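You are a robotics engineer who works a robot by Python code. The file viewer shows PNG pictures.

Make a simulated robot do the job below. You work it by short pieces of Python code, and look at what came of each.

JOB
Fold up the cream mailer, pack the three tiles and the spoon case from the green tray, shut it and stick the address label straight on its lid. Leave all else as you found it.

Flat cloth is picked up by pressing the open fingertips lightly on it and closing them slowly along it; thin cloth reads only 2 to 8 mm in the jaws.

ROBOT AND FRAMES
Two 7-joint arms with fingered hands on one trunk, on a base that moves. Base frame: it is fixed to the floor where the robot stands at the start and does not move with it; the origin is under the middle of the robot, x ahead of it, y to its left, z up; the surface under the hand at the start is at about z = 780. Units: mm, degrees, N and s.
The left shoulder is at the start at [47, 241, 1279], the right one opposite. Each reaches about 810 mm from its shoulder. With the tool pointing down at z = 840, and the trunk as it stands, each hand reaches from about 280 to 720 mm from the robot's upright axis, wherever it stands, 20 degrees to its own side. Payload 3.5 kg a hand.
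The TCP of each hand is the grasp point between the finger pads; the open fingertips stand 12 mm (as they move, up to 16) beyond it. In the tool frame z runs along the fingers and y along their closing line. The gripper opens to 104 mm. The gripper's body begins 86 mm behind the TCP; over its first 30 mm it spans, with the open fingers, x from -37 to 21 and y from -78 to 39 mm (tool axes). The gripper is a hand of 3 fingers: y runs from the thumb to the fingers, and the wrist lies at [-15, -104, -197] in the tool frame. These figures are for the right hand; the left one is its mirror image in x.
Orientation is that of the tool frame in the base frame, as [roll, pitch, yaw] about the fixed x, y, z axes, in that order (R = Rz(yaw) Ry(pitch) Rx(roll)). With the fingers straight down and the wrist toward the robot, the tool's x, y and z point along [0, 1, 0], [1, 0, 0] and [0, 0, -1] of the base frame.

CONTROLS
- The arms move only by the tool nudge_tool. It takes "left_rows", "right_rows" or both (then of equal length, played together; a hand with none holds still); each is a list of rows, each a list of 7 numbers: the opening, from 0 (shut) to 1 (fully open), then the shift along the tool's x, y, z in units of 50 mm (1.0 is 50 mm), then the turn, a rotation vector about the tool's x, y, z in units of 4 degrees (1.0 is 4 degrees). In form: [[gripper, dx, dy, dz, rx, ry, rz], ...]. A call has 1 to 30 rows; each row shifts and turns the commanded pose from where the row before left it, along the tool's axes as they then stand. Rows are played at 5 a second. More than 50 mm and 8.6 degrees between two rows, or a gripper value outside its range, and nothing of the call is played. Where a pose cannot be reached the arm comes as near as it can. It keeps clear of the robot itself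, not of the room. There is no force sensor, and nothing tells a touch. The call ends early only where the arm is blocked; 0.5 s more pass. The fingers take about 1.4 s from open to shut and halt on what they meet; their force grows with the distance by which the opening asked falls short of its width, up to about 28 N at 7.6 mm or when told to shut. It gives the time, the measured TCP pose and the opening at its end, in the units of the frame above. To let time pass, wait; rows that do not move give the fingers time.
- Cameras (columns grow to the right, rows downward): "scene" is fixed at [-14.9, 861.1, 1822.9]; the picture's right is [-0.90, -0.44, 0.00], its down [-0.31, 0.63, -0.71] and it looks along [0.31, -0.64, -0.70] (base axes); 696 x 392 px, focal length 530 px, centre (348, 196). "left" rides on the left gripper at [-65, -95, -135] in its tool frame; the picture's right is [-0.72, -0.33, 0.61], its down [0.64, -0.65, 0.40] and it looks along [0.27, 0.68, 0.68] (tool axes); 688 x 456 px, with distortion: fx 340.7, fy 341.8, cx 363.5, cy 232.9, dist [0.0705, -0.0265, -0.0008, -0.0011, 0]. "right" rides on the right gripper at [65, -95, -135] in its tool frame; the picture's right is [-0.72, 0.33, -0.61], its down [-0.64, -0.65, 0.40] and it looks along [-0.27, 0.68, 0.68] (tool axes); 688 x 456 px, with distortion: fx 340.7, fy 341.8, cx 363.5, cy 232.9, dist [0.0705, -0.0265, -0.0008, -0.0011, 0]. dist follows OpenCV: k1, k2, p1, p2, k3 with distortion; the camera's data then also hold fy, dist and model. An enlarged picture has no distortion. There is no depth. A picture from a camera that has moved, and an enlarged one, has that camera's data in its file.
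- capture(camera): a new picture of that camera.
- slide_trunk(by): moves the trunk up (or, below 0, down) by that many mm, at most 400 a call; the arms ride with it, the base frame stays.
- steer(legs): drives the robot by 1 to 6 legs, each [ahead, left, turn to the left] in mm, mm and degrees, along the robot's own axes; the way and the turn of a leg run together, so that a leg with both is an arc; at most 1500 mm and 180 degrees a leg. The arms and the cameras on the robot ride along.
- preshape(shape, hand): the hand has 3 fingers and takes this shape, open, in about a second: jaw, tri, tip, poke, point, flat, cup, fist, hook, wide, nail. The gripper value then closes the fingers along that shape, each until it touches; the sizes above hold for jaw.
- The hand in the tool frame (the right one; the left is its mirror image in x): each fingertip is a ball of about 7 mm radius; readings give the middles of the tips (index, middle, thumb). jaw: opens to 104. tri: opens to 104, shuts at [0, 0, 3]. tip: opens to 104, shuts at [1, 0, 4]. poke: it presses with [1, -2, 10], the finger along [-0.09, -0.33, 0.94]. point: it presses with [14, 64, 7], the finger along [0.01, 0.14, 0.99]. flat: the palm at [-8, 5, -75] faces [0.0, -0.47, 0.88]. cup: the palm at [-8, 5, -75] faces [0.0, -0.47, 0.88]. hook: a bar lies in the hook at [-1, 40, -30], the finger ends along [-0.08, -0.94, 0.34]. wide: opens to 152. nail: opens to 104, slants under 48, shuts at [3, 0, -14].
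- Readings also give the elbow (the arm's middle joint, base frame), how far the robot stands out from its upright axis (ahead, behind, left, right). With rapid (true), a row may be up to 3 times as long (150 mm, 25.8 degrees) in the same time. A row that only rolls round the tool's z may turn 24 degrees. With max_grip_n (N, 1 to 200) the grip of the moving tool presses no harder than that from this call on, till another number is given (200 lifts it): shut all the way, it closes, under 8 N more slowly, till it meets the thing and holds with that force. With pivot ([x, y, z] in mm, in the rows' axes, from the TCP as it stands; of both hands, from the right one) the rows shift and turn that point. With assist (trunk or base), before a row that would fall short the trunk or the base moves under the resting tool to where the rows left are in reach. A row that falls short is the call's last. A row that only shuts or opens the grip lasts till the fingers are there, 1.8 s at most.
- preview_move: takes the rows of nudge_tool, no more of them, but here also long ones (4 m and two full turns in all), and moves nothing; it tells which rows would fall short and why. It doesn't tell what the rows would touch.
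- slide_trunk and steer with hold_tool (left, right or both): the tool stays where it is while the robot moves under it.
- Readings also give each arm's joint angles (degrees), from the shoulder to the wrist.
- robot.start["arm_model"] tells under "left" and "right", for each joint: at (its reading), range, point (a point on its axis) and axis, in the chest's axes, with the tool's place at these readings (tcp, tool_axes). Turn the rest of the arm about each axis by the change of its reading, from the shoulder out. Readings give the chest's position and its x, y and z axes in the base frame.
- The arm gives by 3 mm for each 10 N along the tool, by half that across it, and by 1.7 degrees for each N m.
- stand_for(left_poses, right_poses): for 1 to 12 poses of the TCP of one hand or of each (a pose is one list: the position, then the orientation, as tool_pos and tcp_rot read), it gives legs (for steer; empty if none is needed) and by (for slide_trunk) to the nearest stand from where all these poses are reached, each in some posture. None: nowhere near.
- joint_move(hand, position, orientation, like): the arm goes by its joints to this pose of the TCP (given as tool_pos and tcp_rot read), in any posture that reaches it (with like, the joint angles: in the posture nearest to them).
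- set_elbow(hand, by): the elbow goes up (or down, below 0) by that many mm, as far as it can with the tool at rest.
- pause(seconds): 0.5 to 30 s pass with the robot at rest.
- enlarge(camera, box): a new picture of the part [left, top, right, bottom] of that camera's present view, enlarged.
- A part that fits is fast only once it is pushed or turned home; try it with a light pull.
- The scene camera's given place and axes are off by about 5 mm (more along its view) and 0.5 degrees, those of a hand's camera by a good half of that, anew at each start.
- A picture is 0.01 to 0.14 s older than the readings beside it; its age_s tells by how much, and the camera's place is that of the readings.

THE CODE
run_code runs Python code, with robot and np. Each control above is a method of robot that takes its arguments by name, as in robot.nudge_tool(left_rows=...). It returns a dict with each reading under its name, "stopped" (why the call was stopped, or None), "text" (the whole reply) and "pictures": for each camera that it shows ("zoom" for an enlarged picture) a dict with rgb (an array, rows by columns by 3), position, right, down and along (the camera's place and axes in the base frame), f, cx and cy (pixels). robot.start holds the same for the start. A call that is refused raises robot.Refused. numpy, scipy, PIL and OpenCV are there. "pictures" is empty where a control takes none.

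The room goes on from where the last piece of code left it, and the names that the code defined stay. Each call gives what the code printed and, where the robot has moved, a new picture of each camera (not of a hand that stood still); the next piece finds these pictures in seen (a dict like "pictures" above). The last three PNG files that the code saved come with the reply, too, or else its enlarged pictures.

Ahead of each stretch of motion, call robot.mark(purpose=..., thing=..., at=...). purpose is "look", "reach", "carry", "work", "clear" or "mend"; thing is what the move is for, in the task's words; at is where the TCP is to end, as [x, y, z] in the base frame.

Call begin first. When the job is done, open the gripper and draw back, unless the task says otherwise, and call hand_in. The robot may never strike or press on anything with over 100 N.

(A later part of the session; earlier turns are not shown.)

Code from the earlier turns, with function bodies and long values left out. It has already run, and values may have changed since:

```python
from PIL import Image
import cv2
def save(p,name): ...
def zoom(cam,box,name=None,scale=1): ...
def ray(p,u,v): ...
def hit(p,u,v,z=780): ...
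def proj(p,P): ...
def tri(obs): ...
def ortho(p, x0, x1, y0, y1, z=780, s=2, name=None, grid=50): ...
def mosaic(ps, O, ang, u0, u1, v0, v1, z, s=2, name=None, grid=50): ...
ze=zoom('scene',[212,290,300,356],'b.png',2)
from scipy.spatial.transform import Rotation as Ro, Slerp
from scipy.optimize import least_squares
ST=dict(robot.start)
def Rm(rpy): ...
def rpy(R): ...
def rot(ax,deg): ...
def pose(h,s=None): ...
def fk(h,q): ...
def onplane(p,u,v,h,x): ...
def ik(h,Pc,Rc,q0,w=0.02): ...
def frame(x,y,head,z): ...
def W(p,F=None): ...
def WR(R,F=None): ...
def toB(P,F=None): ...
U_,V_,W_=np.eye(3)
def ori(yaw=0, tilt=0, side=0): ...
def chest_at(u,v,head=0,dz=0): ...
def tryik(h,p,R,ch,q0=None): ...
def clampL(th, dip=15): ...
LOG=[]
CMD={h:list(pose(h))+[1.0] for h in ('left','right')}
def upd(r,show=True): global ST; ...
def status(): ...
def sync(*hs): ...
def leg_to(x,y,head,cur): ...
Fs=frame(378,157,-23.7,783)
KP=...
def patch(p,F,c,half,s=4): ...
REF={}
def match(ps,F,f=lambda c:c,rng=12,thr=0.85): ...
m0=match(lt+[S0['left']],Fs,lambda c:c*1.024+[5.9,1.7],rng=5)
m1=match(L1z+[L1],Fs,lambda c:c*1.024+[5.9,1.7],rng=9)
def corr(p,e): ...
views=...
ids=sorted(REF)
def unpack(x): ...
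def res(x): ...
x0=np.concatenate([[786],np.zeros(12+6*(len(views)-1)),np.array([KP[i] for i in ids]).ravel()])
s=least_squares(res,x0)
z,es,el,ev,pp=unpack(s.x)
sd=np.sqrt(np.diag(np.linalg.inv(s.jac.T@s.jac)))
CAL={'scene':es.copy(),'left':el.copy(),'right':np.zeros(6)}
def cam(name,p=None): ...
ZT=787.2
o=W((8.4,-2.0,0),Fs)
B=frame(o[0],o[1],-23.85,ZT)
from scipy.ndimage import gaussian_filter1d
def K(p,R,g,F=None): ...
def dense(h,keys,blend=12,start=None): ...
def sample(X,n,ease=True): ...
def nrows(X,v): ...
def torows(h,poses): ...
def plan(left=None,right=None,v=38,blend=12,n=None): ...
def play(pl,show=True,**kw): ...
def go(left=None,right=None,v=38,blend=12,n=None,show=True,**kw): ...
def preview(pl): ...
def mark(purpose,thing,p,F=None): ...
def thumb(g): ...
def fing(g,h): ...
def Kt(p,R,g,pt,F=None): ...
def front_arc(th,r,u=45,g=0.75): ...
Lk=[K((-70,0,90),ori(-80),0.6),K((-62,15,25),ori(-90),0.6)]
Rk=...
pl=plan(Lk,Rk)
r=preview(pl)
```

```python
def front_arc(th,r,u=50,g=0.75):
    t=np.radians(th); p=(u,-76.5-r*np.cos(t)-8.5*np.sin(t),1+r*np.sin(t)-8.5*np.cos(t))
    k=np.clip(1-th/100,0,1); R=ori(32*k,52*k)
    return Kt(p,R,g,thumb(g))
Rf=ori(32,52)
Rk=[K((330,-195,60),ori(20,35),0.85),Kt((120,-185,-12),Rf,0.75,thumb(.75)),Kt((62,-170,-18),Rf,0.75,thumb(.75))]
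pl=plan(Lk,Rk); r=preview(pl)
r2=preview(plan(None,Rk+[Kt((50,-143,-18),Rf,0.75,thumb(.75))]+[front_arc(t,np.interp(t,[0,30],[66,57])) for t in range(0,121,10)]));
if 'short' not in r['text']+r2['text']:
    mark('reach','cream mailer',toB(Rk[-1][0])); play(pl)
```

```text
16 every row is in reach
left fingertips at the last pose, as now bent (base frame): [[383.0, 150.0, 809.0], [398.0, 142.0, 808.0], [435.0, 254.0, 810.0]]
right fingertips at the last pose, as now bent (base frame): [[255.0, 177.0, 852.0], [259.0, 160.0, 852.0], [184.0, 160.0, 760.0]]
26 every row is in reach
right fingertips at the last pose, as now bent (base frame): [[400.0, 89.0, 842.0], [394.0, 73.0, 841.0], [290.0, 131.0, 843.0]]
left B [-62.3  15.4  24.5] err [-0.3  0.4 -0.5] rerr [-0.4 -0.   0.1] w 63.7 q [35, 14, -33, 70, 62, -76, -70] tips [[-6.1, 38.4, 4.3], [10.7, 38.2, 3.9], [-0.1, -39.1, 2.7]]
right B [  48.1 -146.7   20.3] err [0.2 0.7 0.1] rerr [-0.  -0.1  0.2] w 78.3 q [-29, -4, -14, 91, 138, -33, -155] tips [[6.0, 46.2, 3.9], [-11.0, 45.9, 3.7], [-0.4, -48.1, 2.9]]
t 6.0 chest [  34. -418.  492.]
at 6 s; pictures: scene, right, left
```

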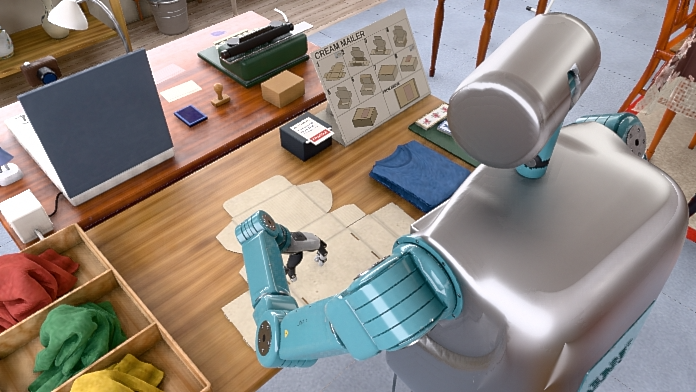

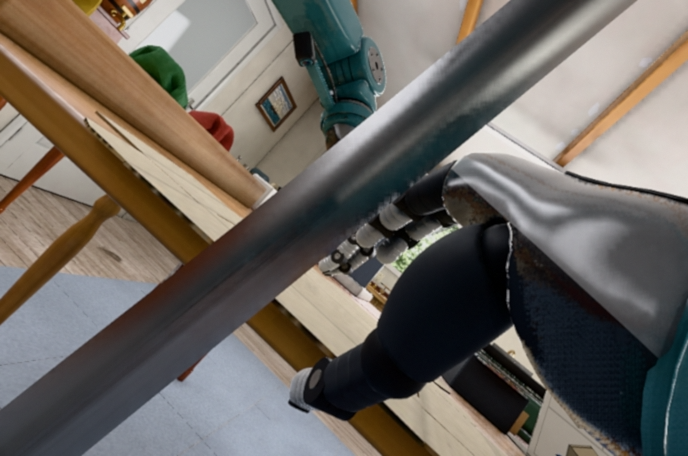

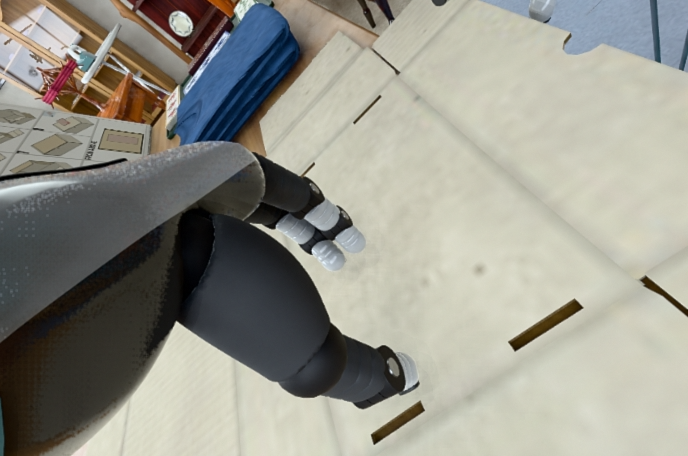

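```python
L2=dict(seen['left']); L2z=[zoom('left',b) for b in ([344,0,688,228],[344,228,688,456])]
m2=match([cam('left',p) for p in L2z+[L2]],frame(378,157,-23.7,789.2),lambda c:c+[10.4,1.3],rng=5,thr=0.8)
for i in m2: print(i,KP[i],m2[i][2].round(1),pp[ids.index(i)].round(1),round(m2[i][3],2))
def rawof(p,cands): return [c for c in cands if c['rgb'] is p['rgb']][0]
views.append(('left',{i:(rawof(v[0],L2z+[L2]),v[1]) for i,v in m2.items() if i not in (0,4,5,15,14,19,20,11)}))
x0=np.concatenate([[789],es,el,np.zeros(6*(len(views)-1)),pp.ravel()])
s=least_squares(res,x0,loss='soft_l1'); z,es,el,ev,pp=unpack(s.x)
sd=np.sqrt(np.diag(np.linalg.inv(s.jac.T@s.jac)))
print(z,sd[0],es.round(2),el.round(2),ev.round(2),s.cost)
print([ (i,toB(W([*pp[ids.index(i)],z-783],Fs)).round(1)) for i in (0,3,4,7,8,19)])
```

```text
1 (-110, 21.5) [-101.4   22.6] [-99.8  22.8] 0.99
2 (-110, -27.5) [-101.6  -25.7] [-99.9 -26.2] 0.99
3 (-110, -59) [-101.6  -57. ] [-100.   -57.6] 0.99
5 (106.5, 20.5) [113.2  21.8] [116.7  21.9] 0.95
6 (106.5, -28) [113.2 -26.2] [116.6 -26.5] 0.96
7 (106.5, -59.5) [112.4 -57.2] [116.5 -58. ] 0.98
21 (-73, -36.5) [-64.8 -34.7] [-63.1 -35.2] 0.99
787.582650460491 2.8070846110834666 [ 2.74 -1.74 -0.16  0.33  0.16 -0.01] [ 0.68  0.29  0.49  0.15  0.28 -0.03] [[ 0.68 -0.26  0.74 -0.01 -0.    0.  ]
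 [-0.23  0.59 -0.33  0.02  0.07 -0.  ]
 [-0.24 -0.21 -0.2   0.01 -0.02 -0.01]] 10.956942180054309
[(0, array([-108.7,   56.4,    0.4])), (3, array([-108.7,  -55.4,    0.4])), (4, array([108.6,  56.8,   0.4])), (7, array([108.5, -55.1,   0.4])), (8, array([-169.9,  270.7,    0.4])), (19, array([169.6, 217.8,   0.4]))]
at 6 s; pictures: 040_zoom.png, 041_zoom.png
```

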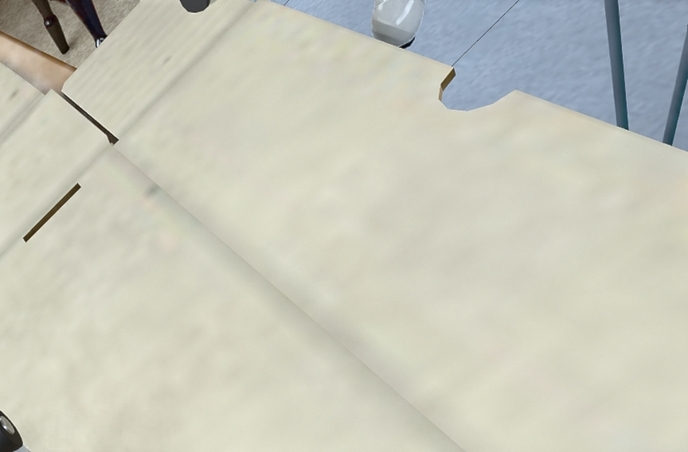

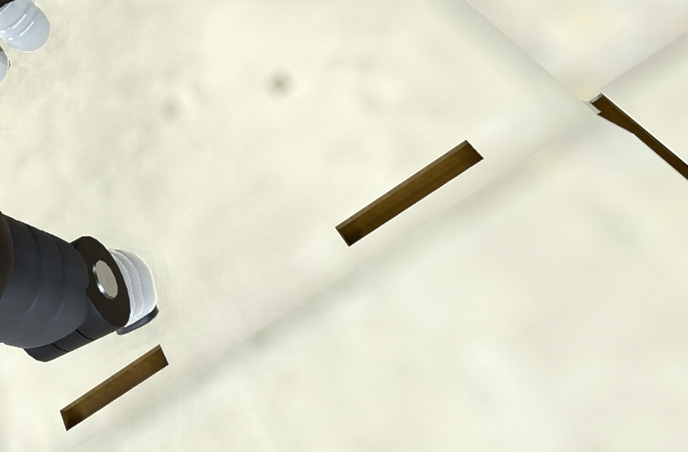

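```python
CAL['scene']=es.copy(); CAL['left']=el.copy()
mark('reach','cream mailer',(-62,15,8))
go(left=[K((-62,15,8),ori(-90),0.6)],right=[Kt((50,-143,-18),Rf,0.75,thumb(.75))],n=4)
```

```text
left B [-62.2  13.6   7.7] err [-0.2 -1.4 -0.3] rerr [-0.4 -0.   0.1] w 63.7 q [34, 14, -33, 66, 62, -74, -73] tips [[-6.1, 38.4, 4.3], [10.7, 38.2, 3.9], [-0.1, -39.1, 2.7]]
right B [  36.5 -119.6   19.3] err [ 0.6  0.7 -0.9] rerr [-0.1 -0.3 -0.1] w 78.5 q [-24, -2, -18, 89, 144, -28, -158] tips [[6.0, 46.2, 3.9], [-11.0, 45.9, 3.7], [-0.4, -48.1, 2.9]]
t 7.2 chest [  34. -418.  492.]
at 7 s; pictures: scene, right, left
```

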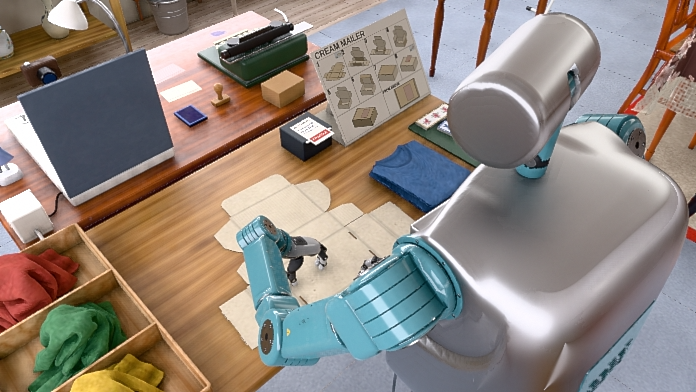

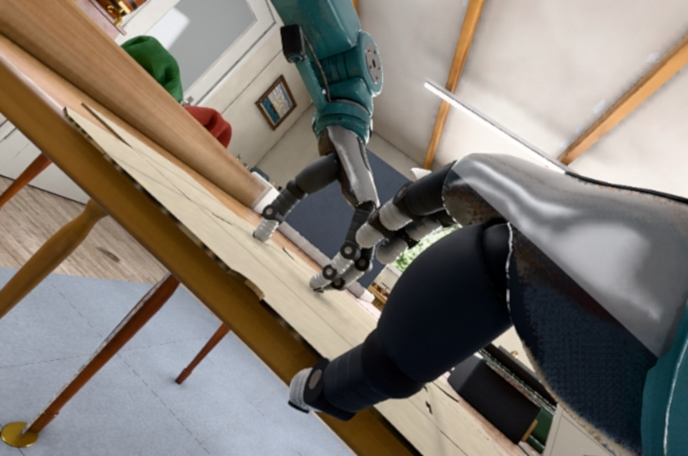

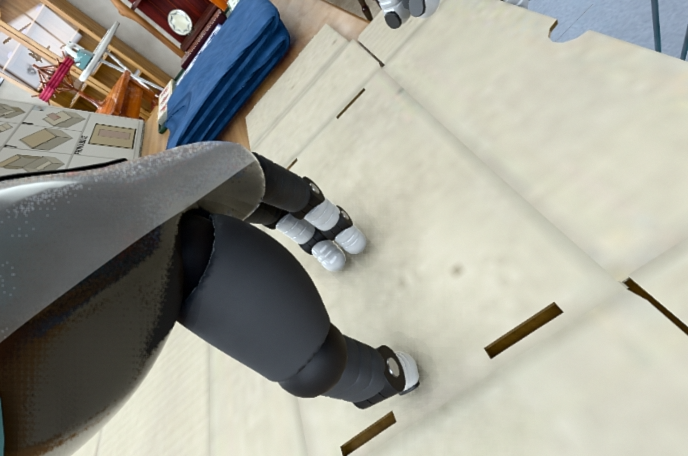

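```python
za=zoom('right',[230,200,380,300],'a.png',2)
zb=zoom('right',[240,300,440,433],'b.png',1.5)
P,R=pose('left')
for t in ST['left_fingertips']:
    q=P+R@np.array(t); print(toB(q).round(1),(proj(za,q)*2).round(), (proj(za,q-[0,0,7])*2).round())
```

```text
[-23.8   7.6   3.4] [779. 730.] [733. 784.]
[-24.   24.4   3.7] [823. 748.] [780. 800.]
[-101.3   13.4    5. ] [292. 277.] [249. 326.]
at 7 s; pictures: a.png, b.png
```

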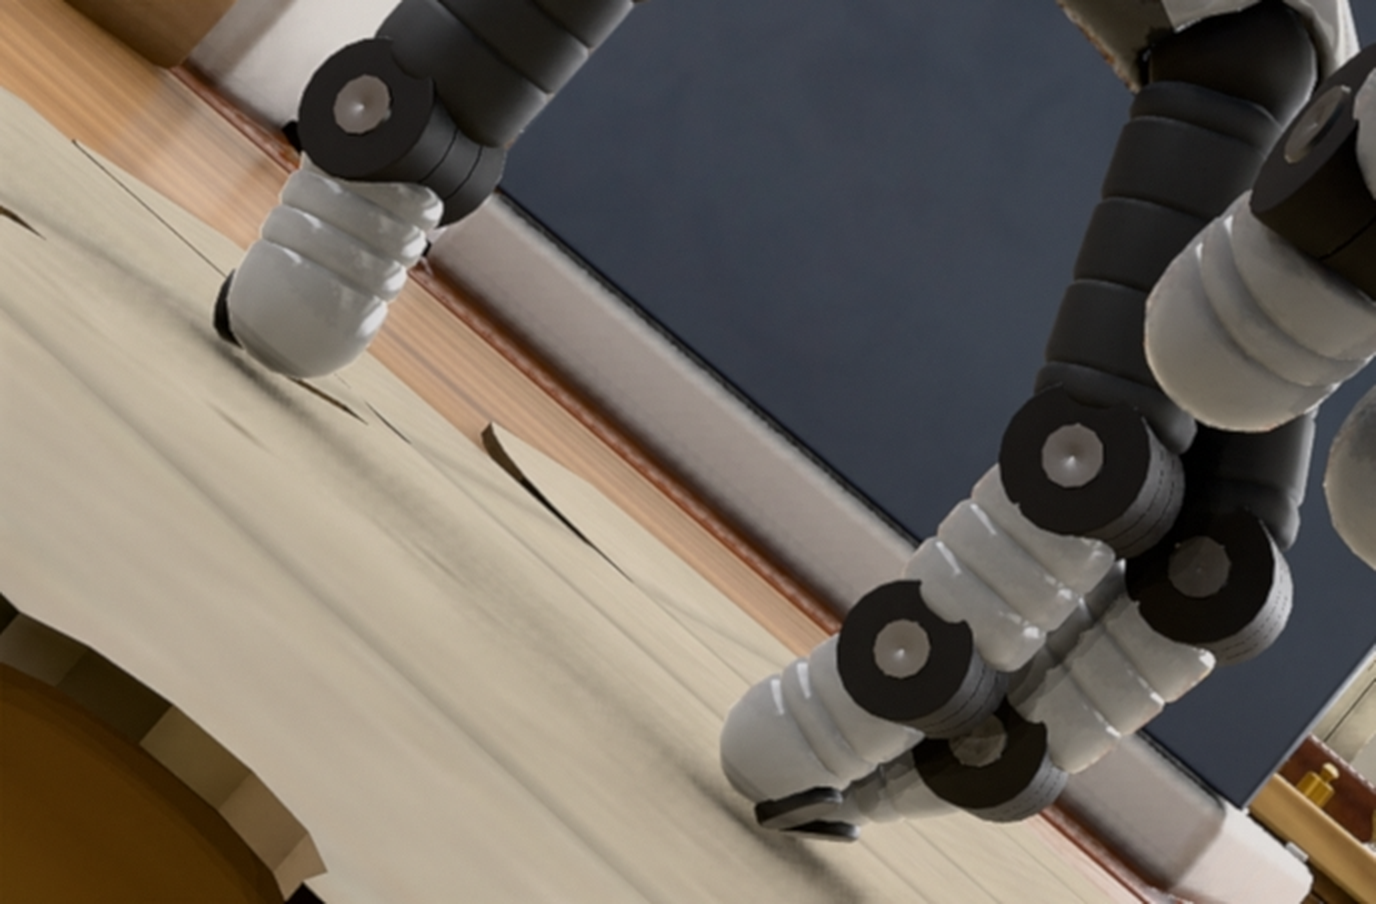

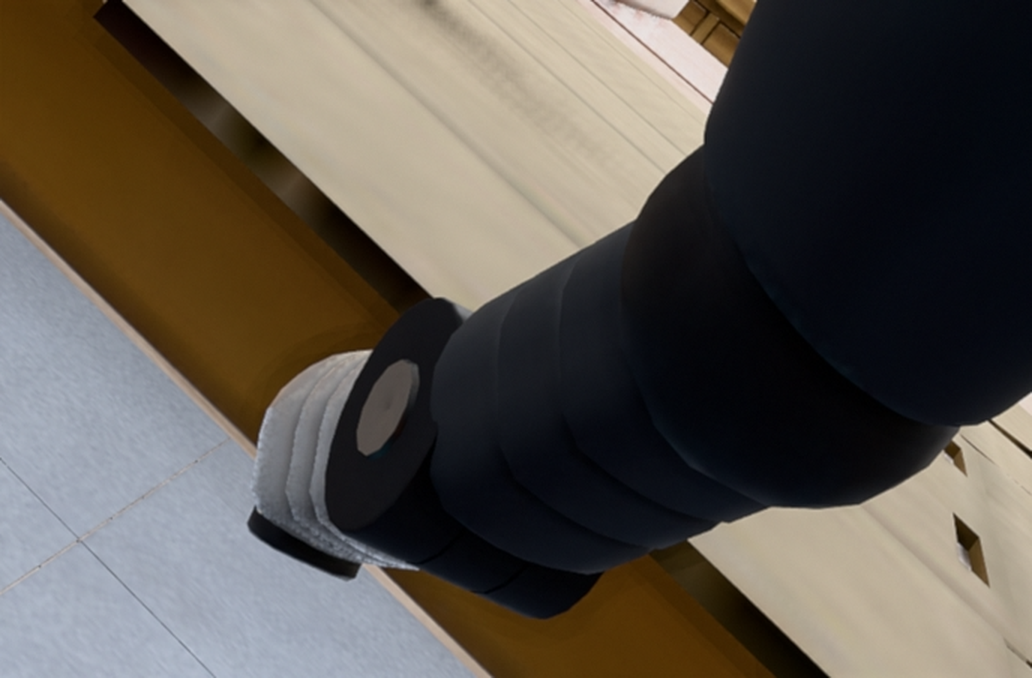

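```python
ZT=780.; B=frame(B[0][0]+1.0,B[0][1]-0.5,-23.85,ZT); B0=B
mark('work','cream mailer',(50,-20,58))
go(left=[K((-62,14,11),ori(-90),0.6)],n=1)
def front_arc(th,r,u=50,g=0.75):
    t=np.radians(th); p=(u,-76.5-r*np.cos(t)-9*np.sin(t),1.5+r*np.sin(t)-9*np.cos(t))
    k=np.clip(1-th/100,0,1); R=ori(32*k,52*k)
    return Kt(p,R,g,thumb(g))
go(right=[front_arc(t,np.interp(t,[0,30],[66,57])) for t in list(range(5,116,10))],v=22,blend=3)
```

```text
left B [-61.6  15.3  14.6] err [0.4 1.3 3.6] rerr [-0.3 -0.1  0.3] w 63.6 q [35, 13, -33, 66, 62, -74, -73] tips [[-6.1, 38.4, 4.3], [10.7, 38.2, 3.9], [-0.1, -39.1, 2.7]]
right B [  37.5 -121.8   27.9] err [ 1.7 -0.3  0.5] rerr [-0.1 -0.2  0.1] w 78.6 q [-24, -2, -18, 89, 144, -28, -158] tips [[6.0, 46.2, 3.9], [-11.0, 45.9, 3.7], [-0.4, -48.1, 2.9]]
t 7.7 chest [  32. -419.  501.]
left B [-60.3  15.   15.1] err [1.7 1.  4.1] rerr [ 0.1 -0.3 -0.1] w 63.2 q [35, 13, -33, 66, 62, -73, -74] tips [[-5.6, 39.1, 3.2], [10.7, 38.2, 3.9], [-0.7, -40.8, 3.2]]
right B [ 49.4 -17.8  61.8] err [-0.6 -3.8  2.3] rerr [-0.1 -0.   0.1] w 79.6 q [14, -2, -40, 98, 161, 78, -140] tips [[6.0, 46.2, 3.9], [-11.0, 45.9, 3.7], [0.1, -47.9, 3.4]]
t 11.6 chest [  32. -419.  501.]
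at 12 s; pictures: scene, right
```

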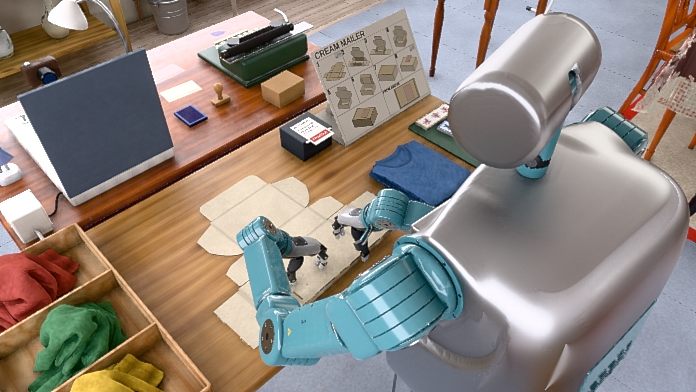

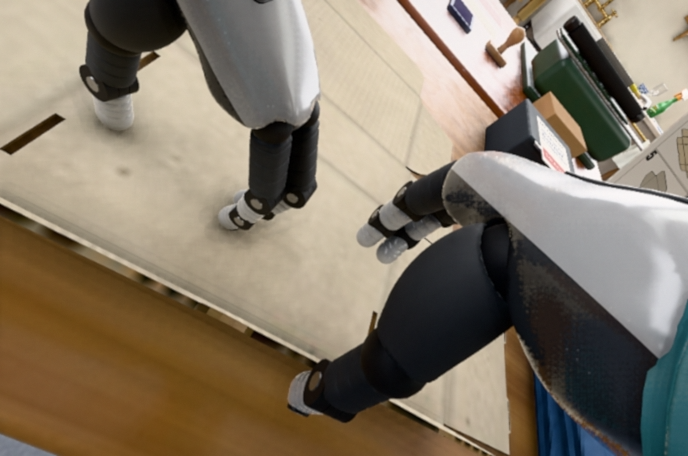

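```python
r=robot.capture(camera='left'); Lp=r['pictures']['left']; save(Lp,'a.png'); upd(r)
zs=zoom('scene',[190,165,420,365],'b.png',2)
mosaic([cam('scene',zs)],B[0],-23.85,-320,320,-200,400,783,s=2,name='c.png');
```

```text
left B [-60.3  15.   15.1] err [1.7 1.  4.1] rerr [ 0.1 -0.3 -0.1] w 63.2 q [35, 13, -33, 66, 62, -73, -74] tips [[-5.6, 39.1, 3.2], [10.7, 38.2, 3.9], [-0.7, -40.8, 3.2]]
right B [ 49.4 -17.8  61.8] err [-0.6 -3.8  2.3] rerr [-0.1 -0.   0.1] w 79.6 q [14, -2, -40, 98, 161, 78, -140] tips [[6.0, 46.2, 3.9], [-11.0, 45.9, 3.7], [0.1, -47.9, 3.4]]
t 11.6 chest [  32. -419.  501.]
at 12 s; pictures: a.png, b.png, c.png
```

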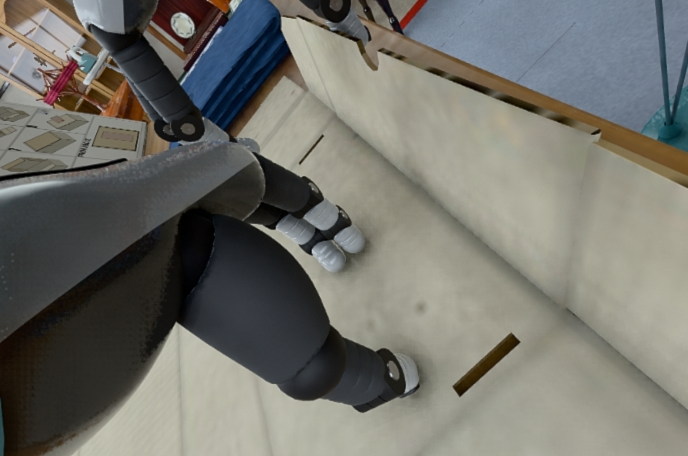

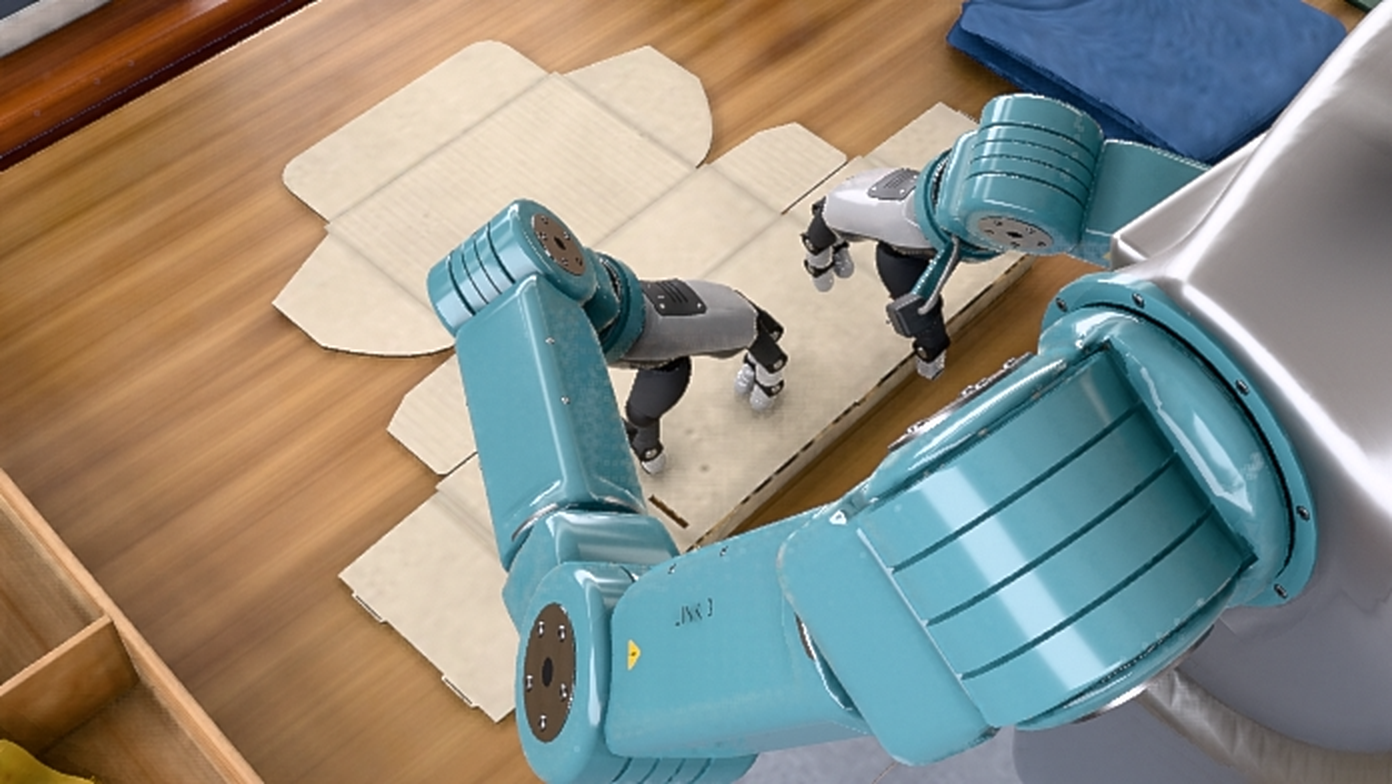

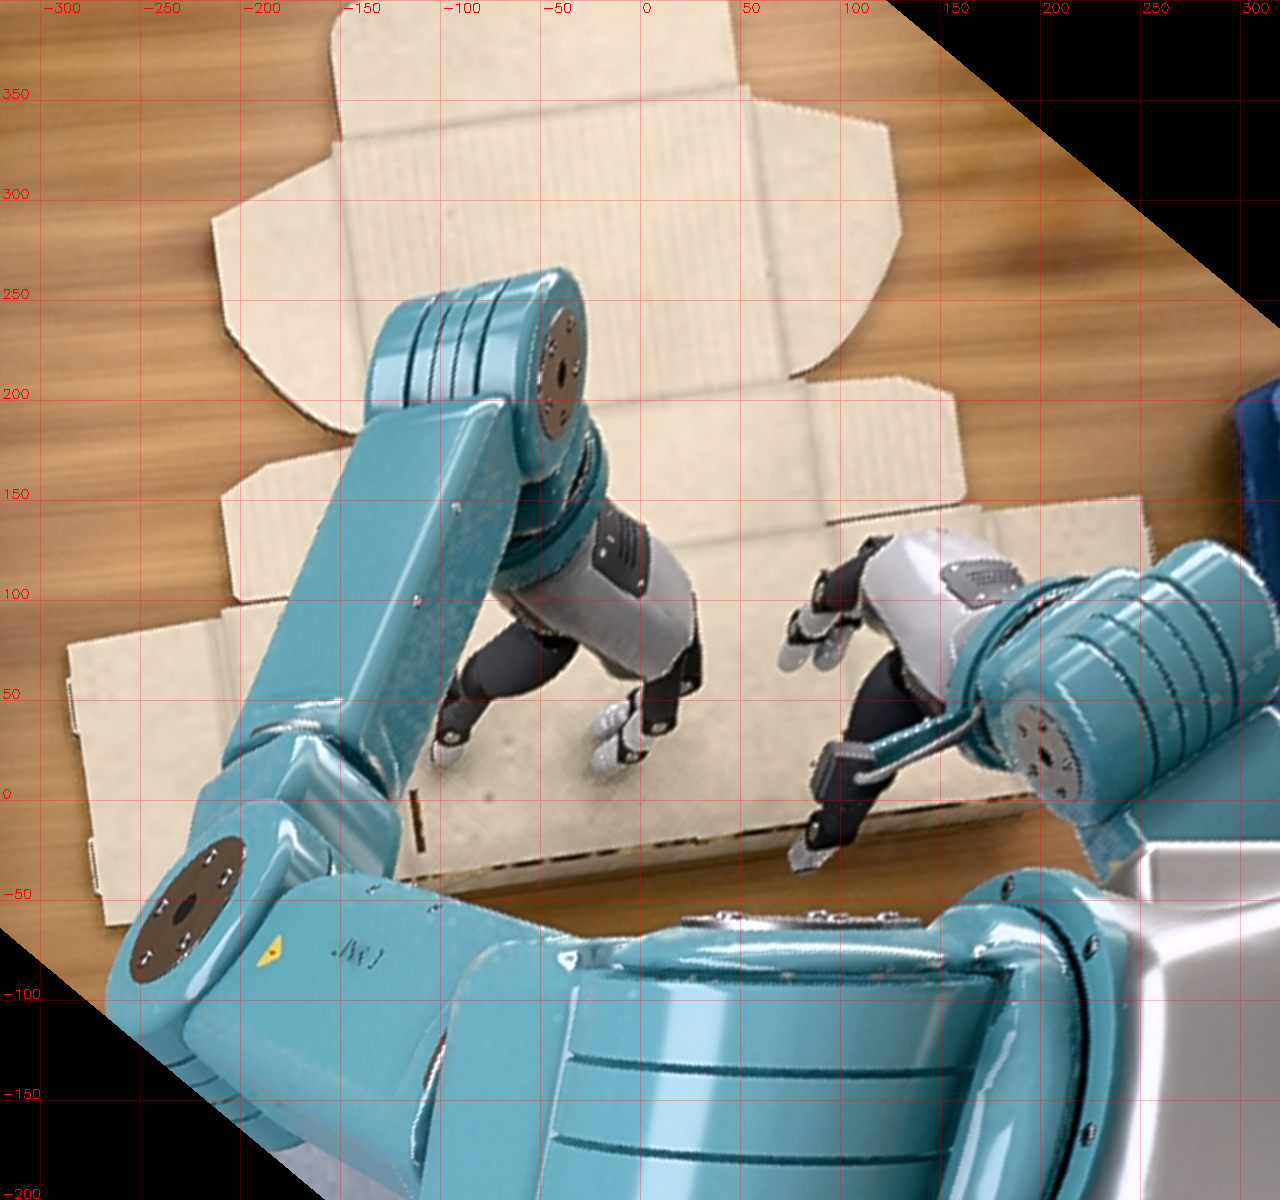

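```python
TH=3.0
def mir(pts): return [(-u,v) for u,v in pts]
PAN={}  # name: parent, hinge point, axis (fold direction), outline
PAN['base']=(None,None,None,[(-115.5,-76.5),(115.5,-76.5),(115.5,76.5),(-115.5,76.5)])
PAN['front']=('base',(0,-76.5),(-1,0),[(-112.5,-76.5),(112.5,-76.5),(112.5,-151),(10.5,-151),(8,-144),(0,-140.5),(-8,-144),(-10.5,-151),(-112.5,-151)])
PAN['back']=('base',(0,76.5),(1,0),[(-112.5,76.5),(112.5,76.5),(112.5,150.5),(-112.5,150.5)])
PAN['lid']=('back',(0,150.5),(1,0),[(-104.3,150.5),(104.3,150.5),(104.3,299.5),(-104.3,299.5)])
PAN['tuck']=('lid',(0,299.5),(1,0),[(-99.5,299.5),(99.5,299.5),(99.5,347),(96.8,357),(89.5,364.7),(79.5,367.3),(-79.5,367.3),(-89.5,364.7),(-96.8,357),(-99.5,347)])
fl=[(104.3,152.5),(114,154.5),(125,160),(141,173),(156,192),(169.3,216),(169.3,270),(104.3,293)]
ea=[(112.5,79),(180,79),(183.5,83),(183.5,133),(158.5,145.5),(112.5,148.5)]
for s_,n in ((1,'R'),(-1,'L')):
    f=(lambda p:p) if s_>0 else mir
    PAN['flap'+n]=('lid',(s_*104.3,0),(0,-s_),f(fl))
    PAN['eb'+n]=('back',(s_*112.5,0),(0,-s_),f(ea))
    PAN['ef'+n]=('front',(s_*112.5,0),(0,-s_),f([(u,-v) for u,v in ea]))
    PAN['side'+n]=('base',(s_*115.5,0),(0,-s_),f([(115.5,-77.3),(190,-77.3),(190,77.3),(115.5,77.3)]))
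    PAN['spine'+n]=('side'+n,(s_*190,0),(0,-s_),f([(190,-73.3),(196.5,-73.3),(196.5,73.3),(190,73.3)]))
    PAN['in'+n]=('spine'+n,(s_*196.5,0),(0,-s_),f([(196.5,-73.3),(268.6,-70.5),(268.6,-55),(271.3,-53),(271.3,-27),(268.6,-25),(268.6,25),(271.3,27),(271.3,53),(268.6,55),(268.6,70.5),(196.5,73.3)]))
def xf(name,A):
    par,hp,ax,_=PAN[name]
    if par is None: return np.eye(3),np.zeros(3)
    R0,t0=xf(par,A); Rr=rot([*ax,0],A.get(name,0)); p=np.array([*hp,TH/2])
    return R0@Rr,t0+R0@(p-Rr@p)
def ppt(name,uv,A,F,w=TH):
    R,t=xf(name,A); return W(R@np.array([uv[0],uv[1],w])+t,F)
def overlay(p,A,F,name,scale=1,only=None,w=TH):
    im=cv2.resize(p['rgb'],None,fx=scale,fy=scale,interpolation=cv2.INTER_CUBIC)
    def poly(n,pts,col):
        pts=np.array([ppt(n,q,A,F,w) for q in pts]); pts=np.vstack([pts,pts[:1]])
        for a,b in zip(pts[:-1],pts[1:]):
            uv=(proj(p,a+np.outer(np.linspace(0,1,12),b-a))+0.5)*scale-0.5
            for c,d in zip(uv[:-1],uv[1:]):
                if max(abs(c).max(),abs(d).max())<4000: cv2.line(im,tuple((c*16).astype(int)),tuple((d*16).astype(int)),col,1,cv2.LINE_AA,4)
    for n in (only or PAN): poly(n,PAN[n][3],(255,0,0))
    for su in (-1,1):
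        for sv in (-1,1): poly('base',[(su*106.1,sv*24.5),(su*110.6,sv*24.5),(su*110.6,sv*55.8),(su*106.1,sv*55.8)],(0,0,255))
    Image.fromarray(im).save(name)
def Fmove(du,dv,dyaw,F=None,dz=0):
    F=F or B; return (W((du,dv,dz),F),F[1]@rot(W_,dyaw))
def fit(obs,A,F,free=(),movable=True):
    # obs: (picture, panel, flat uv, pixel[, w])
    def f(x):
        F2=Fmove(*x[:3],F) if movable else F; A2=dict(A,**dict(zip(free,x[3:])))
        r=[1e-3*x[:3],1e-3*(x[3:]-[A.get(k,0) for k in free])]
        for o in obs:
            p=o[0]; P=ppt(o[1],o[2],A2,F2,*o[4:]); r.append((proj(p,P)-np.array(o[3]))*np.linalg.norm(P-p['position'])/p['f'])
        return np.concatenate(r)
    s=least_squares(f,np.array([0,0,0]+[A.get(k,0) for k in free],float))
    print('shift',s.x[:3].round(1),dict(zip(free,s.x[3:].round(1))),'res mm',np.linalg.norm(f(s.x)[3+len(free):].reshape(-1,2),axis=1).round(1))
    return dict(A,**dict(zip(free,s.x[3:]))),(Fmove(*s.x[:3],F) if movable else F)
cs=cam('scene',zs); cl=cam('left',Lp)
h2=lambda u,v:((u+.5)/2-.5,(v+.5)/2-.5)
obs=[(cs,'flapL',(-169.3,270),h2(273,302)),(cs,'flapR',(169.3,270),h2(650,46)),(cs,'inL',(-268.6,70.5),h2(339,575)),(cs,'inL',(-268.6,-70.5),h2(498,722)),(cs,'inR',(268.6,70.5),h2(941,102)),
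(cl,'base',(-108.3,-55.8),(516,337)),(cl,'base',(-108.3,-24.5),(457,391)),(cl,'base',(108.3,-55.8),(323,135)),(cl,'front',(-112.5,-151),(598,140)),(cl,'front',(-10.5,-151),(379,52))]
A,F1=fit(obs,{'front':70},B,['front'])
overlay(cl,A,F1,'a.png',2); overlay(cam('right'),A,F1,'b.png',2)
P,R=pose('right'); print('R thumb in box',toB(P+R@np.array(ST['right_fingertips'][2]),F1))
```

```text
shift [-8.2 42.1  7.9] {'front': np.float64(65.2)} res mm [3.3 1.9 2.8 2.1 2.2 2.1 1.  5.5 2.1 5.8]
R thumb in box [  42.37965162 -114.70456175   58.48360641]
at 12 s; pictures: a.png, b.png
```

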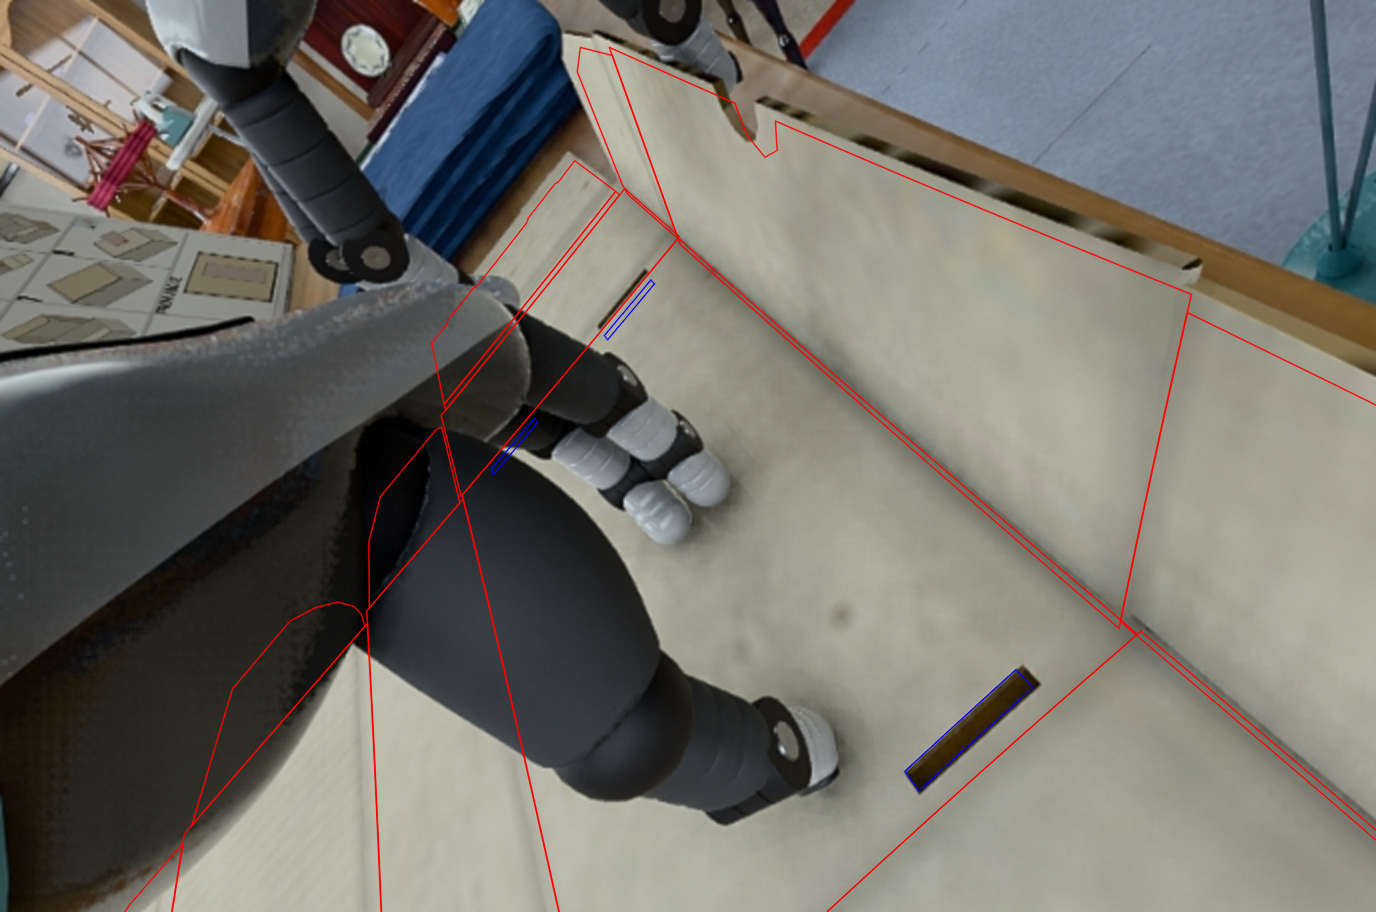

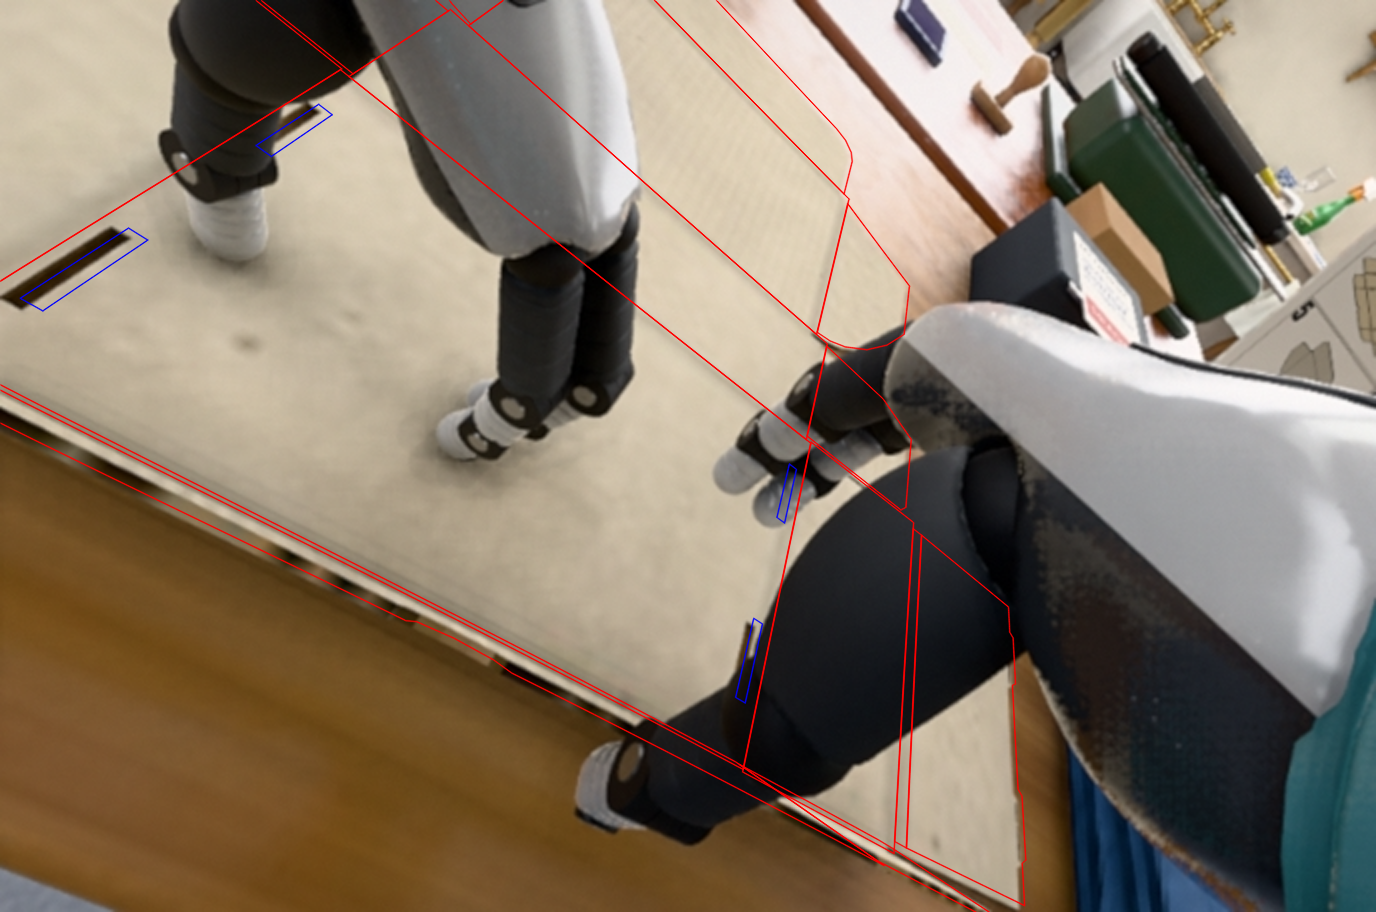

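```python
for i,l in enumerate(LOG): print(i,l['t'],l['left_tool_pos'],l['left_tcp_rot'],l['left_joint angles'],l['chest position'],l['right_tool_pos'],l['right_joint angles'],list((l['pictures'] or {}).keys()))
print(CMD['left'][0],CMD['right'][0])
def shift(a,b,box):
    l,t,r_,bt=box; A_=cv2.cvtColor(a['rgb'],cv2.COLOR_RGB2GRAY).astype(np.float32); B_=cv2.cvtColor(b['rgb'],cv2.COLOR_RGB2GRAY).astype(np.float32)
    T=cv2.resize(A_[t:bt,l:r_],None,fx=6,fy=6,interpolation=cv2.INTER_CUBIC); m=8
    S=cv2.resize(B_[max(t-m,0):bt+m,max(l-m,0):r_+m],None,fx=6,fy=6,interpolation=cv2.INTER_CUBIC)
    M=cv2.matchTemplate(S,T,cv2.TM_CCOEFF_NORMED); k=np.unravel_index(M.argmax(),M.shape)
    return round(k[1]/6-min(m,l),2),round(k[0]/6-min(m,t),2),round(float(M.max()),2)
pics=[(l['t'],l['pictures']['left']) for l in LOG if l['pictures'] and 'left' in l['pictures']]
for t,p in pics[1:]:
    print(t,'thumb',shift(L2,p,(360,345,420,405)),'fingers',shift(L2,p,(300,205,365,270)),'shirt',shift(pics[2][1],p,(190,20,270,120)),'card',shift(pics[2][1],p,(40,110,140,150)))
pics=[(l['t'],l['pictures']['right']) for l in LOG if l['pictures'] and 'right' in l['pictures']]
for t,p in pics[1:]: print(t,'R thumb',shift(pics[1][1],p,(290,368,340,415)))
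print(LOG[-2]['text'])
```

```text
0 2.4 [361.3, 282.0, 1006.1] [179.9, 0.0, 66.2] [13.6, 2.6, -20.8, 139.9, -8.0, -112.7, 16.6] [-22.8, 287.8, 1278.6] [12.4, -274.7, 967.4] [-17.4, 26.8, 52.9, 122.9, 55.4, -88.6, -20.6] []
1 6.0 [412.1, 200.9, 811.7] [180.0, 0.4, -23.7] [34.6, 14.5, -33.1, 69.7, 61.8, -75.8, -70.2] [-22.9, 288.1, 1278.9] [219.2, 165.4, 807.5] [-29.1, -3.6, -14.3, 91.0, 138.1, -32.8, -155.1] []
2 7.2 [410.4, 201.5, 794.9] [180.0, 0.4, -23.7] [34.5, 13.6, -33.3, 66.2, 61.8, -73.9, -72.7] [-22.9, 288.0, 1278.7] [248.6, 165.1, 806.5] [-23.9, -2.2, -18.0, 88.7, 143.5, -28.4, -158.1] []
3 7.7 [412.7, 199.8, 794.6] [179.9, 0.3, -23.6] [34.6, 13.4, -33.3, 65.6, 61.8, -73.6, -73.1] [-22.4, 289.9, 1280.8] [247.2, 164.6, 807.9] [-23.9, -2.2, -18.0, 88.6, 143.5, -28.5, -158.1] []
4 11.6 [411.9, 198.7, 795.1] [179.7, -0.1, -23.9] [34.6, 13.4, -33.2, 65.6, 62.0, -73.3, -73.6] [-22.5, 289.8, 1281.1] [337.5, 111.6, 841.8] [13.5, -2.0, -39.8, 98.5, 160.8, 78.2, -140.3] []
5 11.6 [411.9, 198.7, 795.1] [179.7, -0.1, -23.9] [34.6, 13.4, -33.2, 65.6, 62.0, -73.3, -73.6] [-22.5, 289.8, 1281.1] [337.5, 111.6, 841.8] [13.5, -2.0, -39.8, 98.5, 160.8, 78.2, -140.3] ['left']
[411.66611665 200.65716334 791.        ] [340.70887082 109.5700871  839.46310822]
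t: 11.6
left_tool_pos: [411.9, 198.7, 795.1]
left_tcp_rot: [179.7, -0.1, -23.9]
left_width: 63.2
left_shape: jaw
left_fingertips: [[-5.6, 39.1, 3.2], [10.7, 38.2, 3.9], [-0.7, -40.8, 3.2]]
left_joint angles: [34.6, 13.4, -33.2, 65.6, 62.0, -73.3, -73.6]
left_elbow: [269.7, 484.2, 1035.1]
right_tool_pos: [337.5, 111.6, 841.8]
right_tcp_rot: [-179.9, 0.0, 66.3]
right_width: 79.6
right_shape: jaw
right_fingertips: [[6.0, 46.2, 3.9], [-11.0, 45.9, 3.7], [0.1, -47.9, 3.4]]
right_joint angles: [13.5, -2.0, -39.8, 98.5, 160.8, 78.2, -140.3]
right_elbow: [-28.0, 60.0, 983.7]
right joints allow a turn about the tool's z of: [0.0, 0.0]
trunk travel left (down, up): [-374.0, 380.0]
robot x, y, heading: [-46.8, 301.7, -23.6]
stands out: [520.0, 240.0, 368.0, 303.0]
chest position: [-22.5, 289.8, 1281.1]
chest axes: [[0.9125, -0.4022, -0.0748], [0.4034, 0.915, 0.0002], [0.0684, -0.0303, 0.9972]]
at 12 s; pictures: none, as the robot has not moved
```

```python
print('thumb',shift(L2,Lp,(360,345,420,405)),'fingers',shift(L2,Lp,(300,205,365,270)))
def fkw(h,l):
    C=np.array(l['chest axes']).T; p,R,_,_=fk(h,l[h+'_joint angles']); return (C@p).round(1)
for l in LOG: print(l['t'],fkw('left',l),(np.array(l['left_tool_pos'])-l['chest position']).round(1),'|',fkw('right',l),(np.array(l['right_tool_pos'])-l['chest position']).round(1))
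L3z=[zoom('left',b) for b in ([250,0,550,200],[388,228,688,428])]
F1r=Fmove(0,0,0,F1,dz=7.6)
m3=match([cam('left',p) for p in L3z+[Lp]],F1r,lambda c:c+[1.7,3.6],rng=5,thr=0.7)
for i in m3: print(i,KP[i],m3[i][2].round(1),round(m3[i][3],2))
```

```text
thumb (np.float64(0.0), np.float64(3.0), 0.95) fingers (np.float64(-0.67), np.float64(-0.17), 0.86)
2.4 [ 384.5   -7.  -273.4] [ 384.1   -5.8 -272.5] | [  35.1 -564.  -312.6] [  35.2 -562.5 -311.2]
6.0 [ 434.2  -88.  -469.1] [ 435.   -87.2 -467.2] | [ 241.5 -123.2 -472.4] [ 242.1 -122.7 -471.4]
7.2 [ 433.9  -87.9 -484.8] [ 433.3  -86.5 -483.8] | [ 270.5 -123.7 -472.6] [ 271.5 -122.9 -472.2]
7.7 [ 435.   -88.7 -486.2] [ 435.1  -90.1 -486.2] | [ 270.6 -123.4 -472.8] [ 269.6 -125.3 -472.9]
11.6 [ 436.2  -90.  -485.4] [ 434.4  -91.1 -486. ] | [ 361.7 -179.2 -439.1] [ 360.  -178.2 -439.3]
11.6 [ 436.2  -90.  -485.4] [ 434.4  -91.1 -486. ] | [ 361.7 -179.2 -439.1] [ 360.  -178.2 -439.3]
2 (-110, -27.5) [-110.   -25.9] 0.98
3 (-110, -59) [-110.3  -57.9] 0.98
6 (106.5, -28) [109.7 -25.6] 0.98
7 (106.5, -59.5) [109.7 -57.6] 0.98
16 (-114.5, -81) [-113.3  -77.4] 0.73
21 (-73, -36.5) [-72.6 -34.6] 0.94
26 (266.5, -74.5) [273.  -72.2] 0.71
27 (269, -32) [275.2 -28.9] 0.91
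at 12 s; pictures: 051_zoom.png, 052_zoom.png
```

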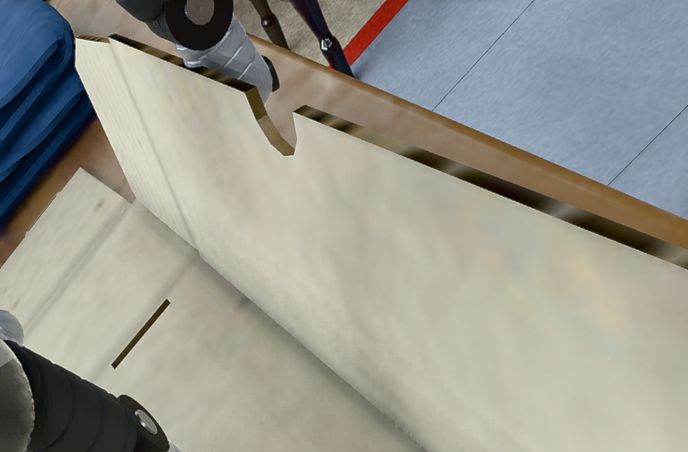

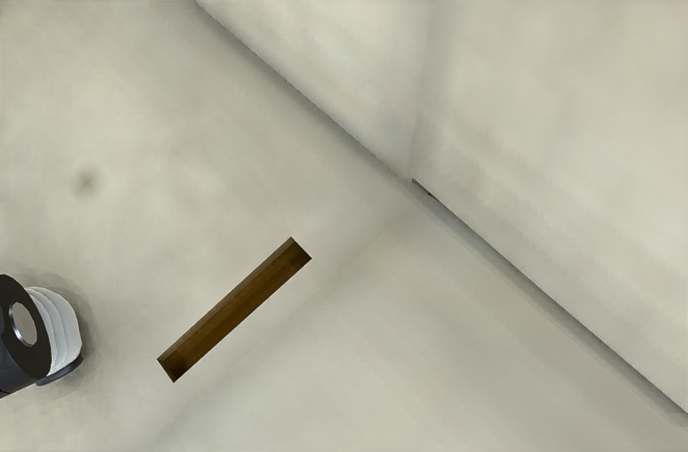

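```python
R2=dict(seen['right']); R2z=[zoom('right',b) for b in ([0,30,260,202],[300,130,600,456])]
S2z=[zoom('scene',b) for b in ([190,168,306,233],[280,170,396,235],[195,220,311,285],[205,290,321,355])]
F1s=Fmove(0,0,0,F1,dz=3.5)
mr=match(R2z+[R2],F1s,lambda c:c+[1.7,3.6],rng=7,thr=0.8)
ms=match([cam('scene',p) for p in S2z],F1s,lambda c:c+[1.7,3.6],rng=7,thr=0.85)
print({i:(v[2].round(1),round(v[3],2)) for i,v in mr.items()}); print({i:(v[2].round(1),round(v[3],2)) for i,v in ms.items()})
```

```text
{2: (array([-110. ,  -27.2]), np.float32(0.98)), 11: (array([101.4, 147.6]), np.float32(0.96)), 21: (array([-73.6, -35.9]), np.float32(0.95)), 27: (array([267.2, -31.2]), np.float32(0.91))}
{3: (array([-109.6,  -54.9]), np.float32(0.98)), 9: (array([-171. ,  218.4]), np.float32(0.99)), 11: (array([104.7, 155.1]), np.float32(1.0)), 12: (array([-185. ,  135.1]), np.float32(0.98)), 13: (array([-159.6,  147.8]), np.float32(0.99)), 15: (array([112.7,  80.1]), np.float32(0.99)), 18: (array([-105.6,  302.6]), np.float32(0.98)), 19: (array([170. , 219.6]), np.float32(0.99)), 20: (array([184. ,  83.4]), np.float32(0.99)), 22: (array([-271. ,   72.1]), np.float32(0.99))}
at 12 s; pictures: 056_zoom.png, 057_zoom.png, 058_zoom.png
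```

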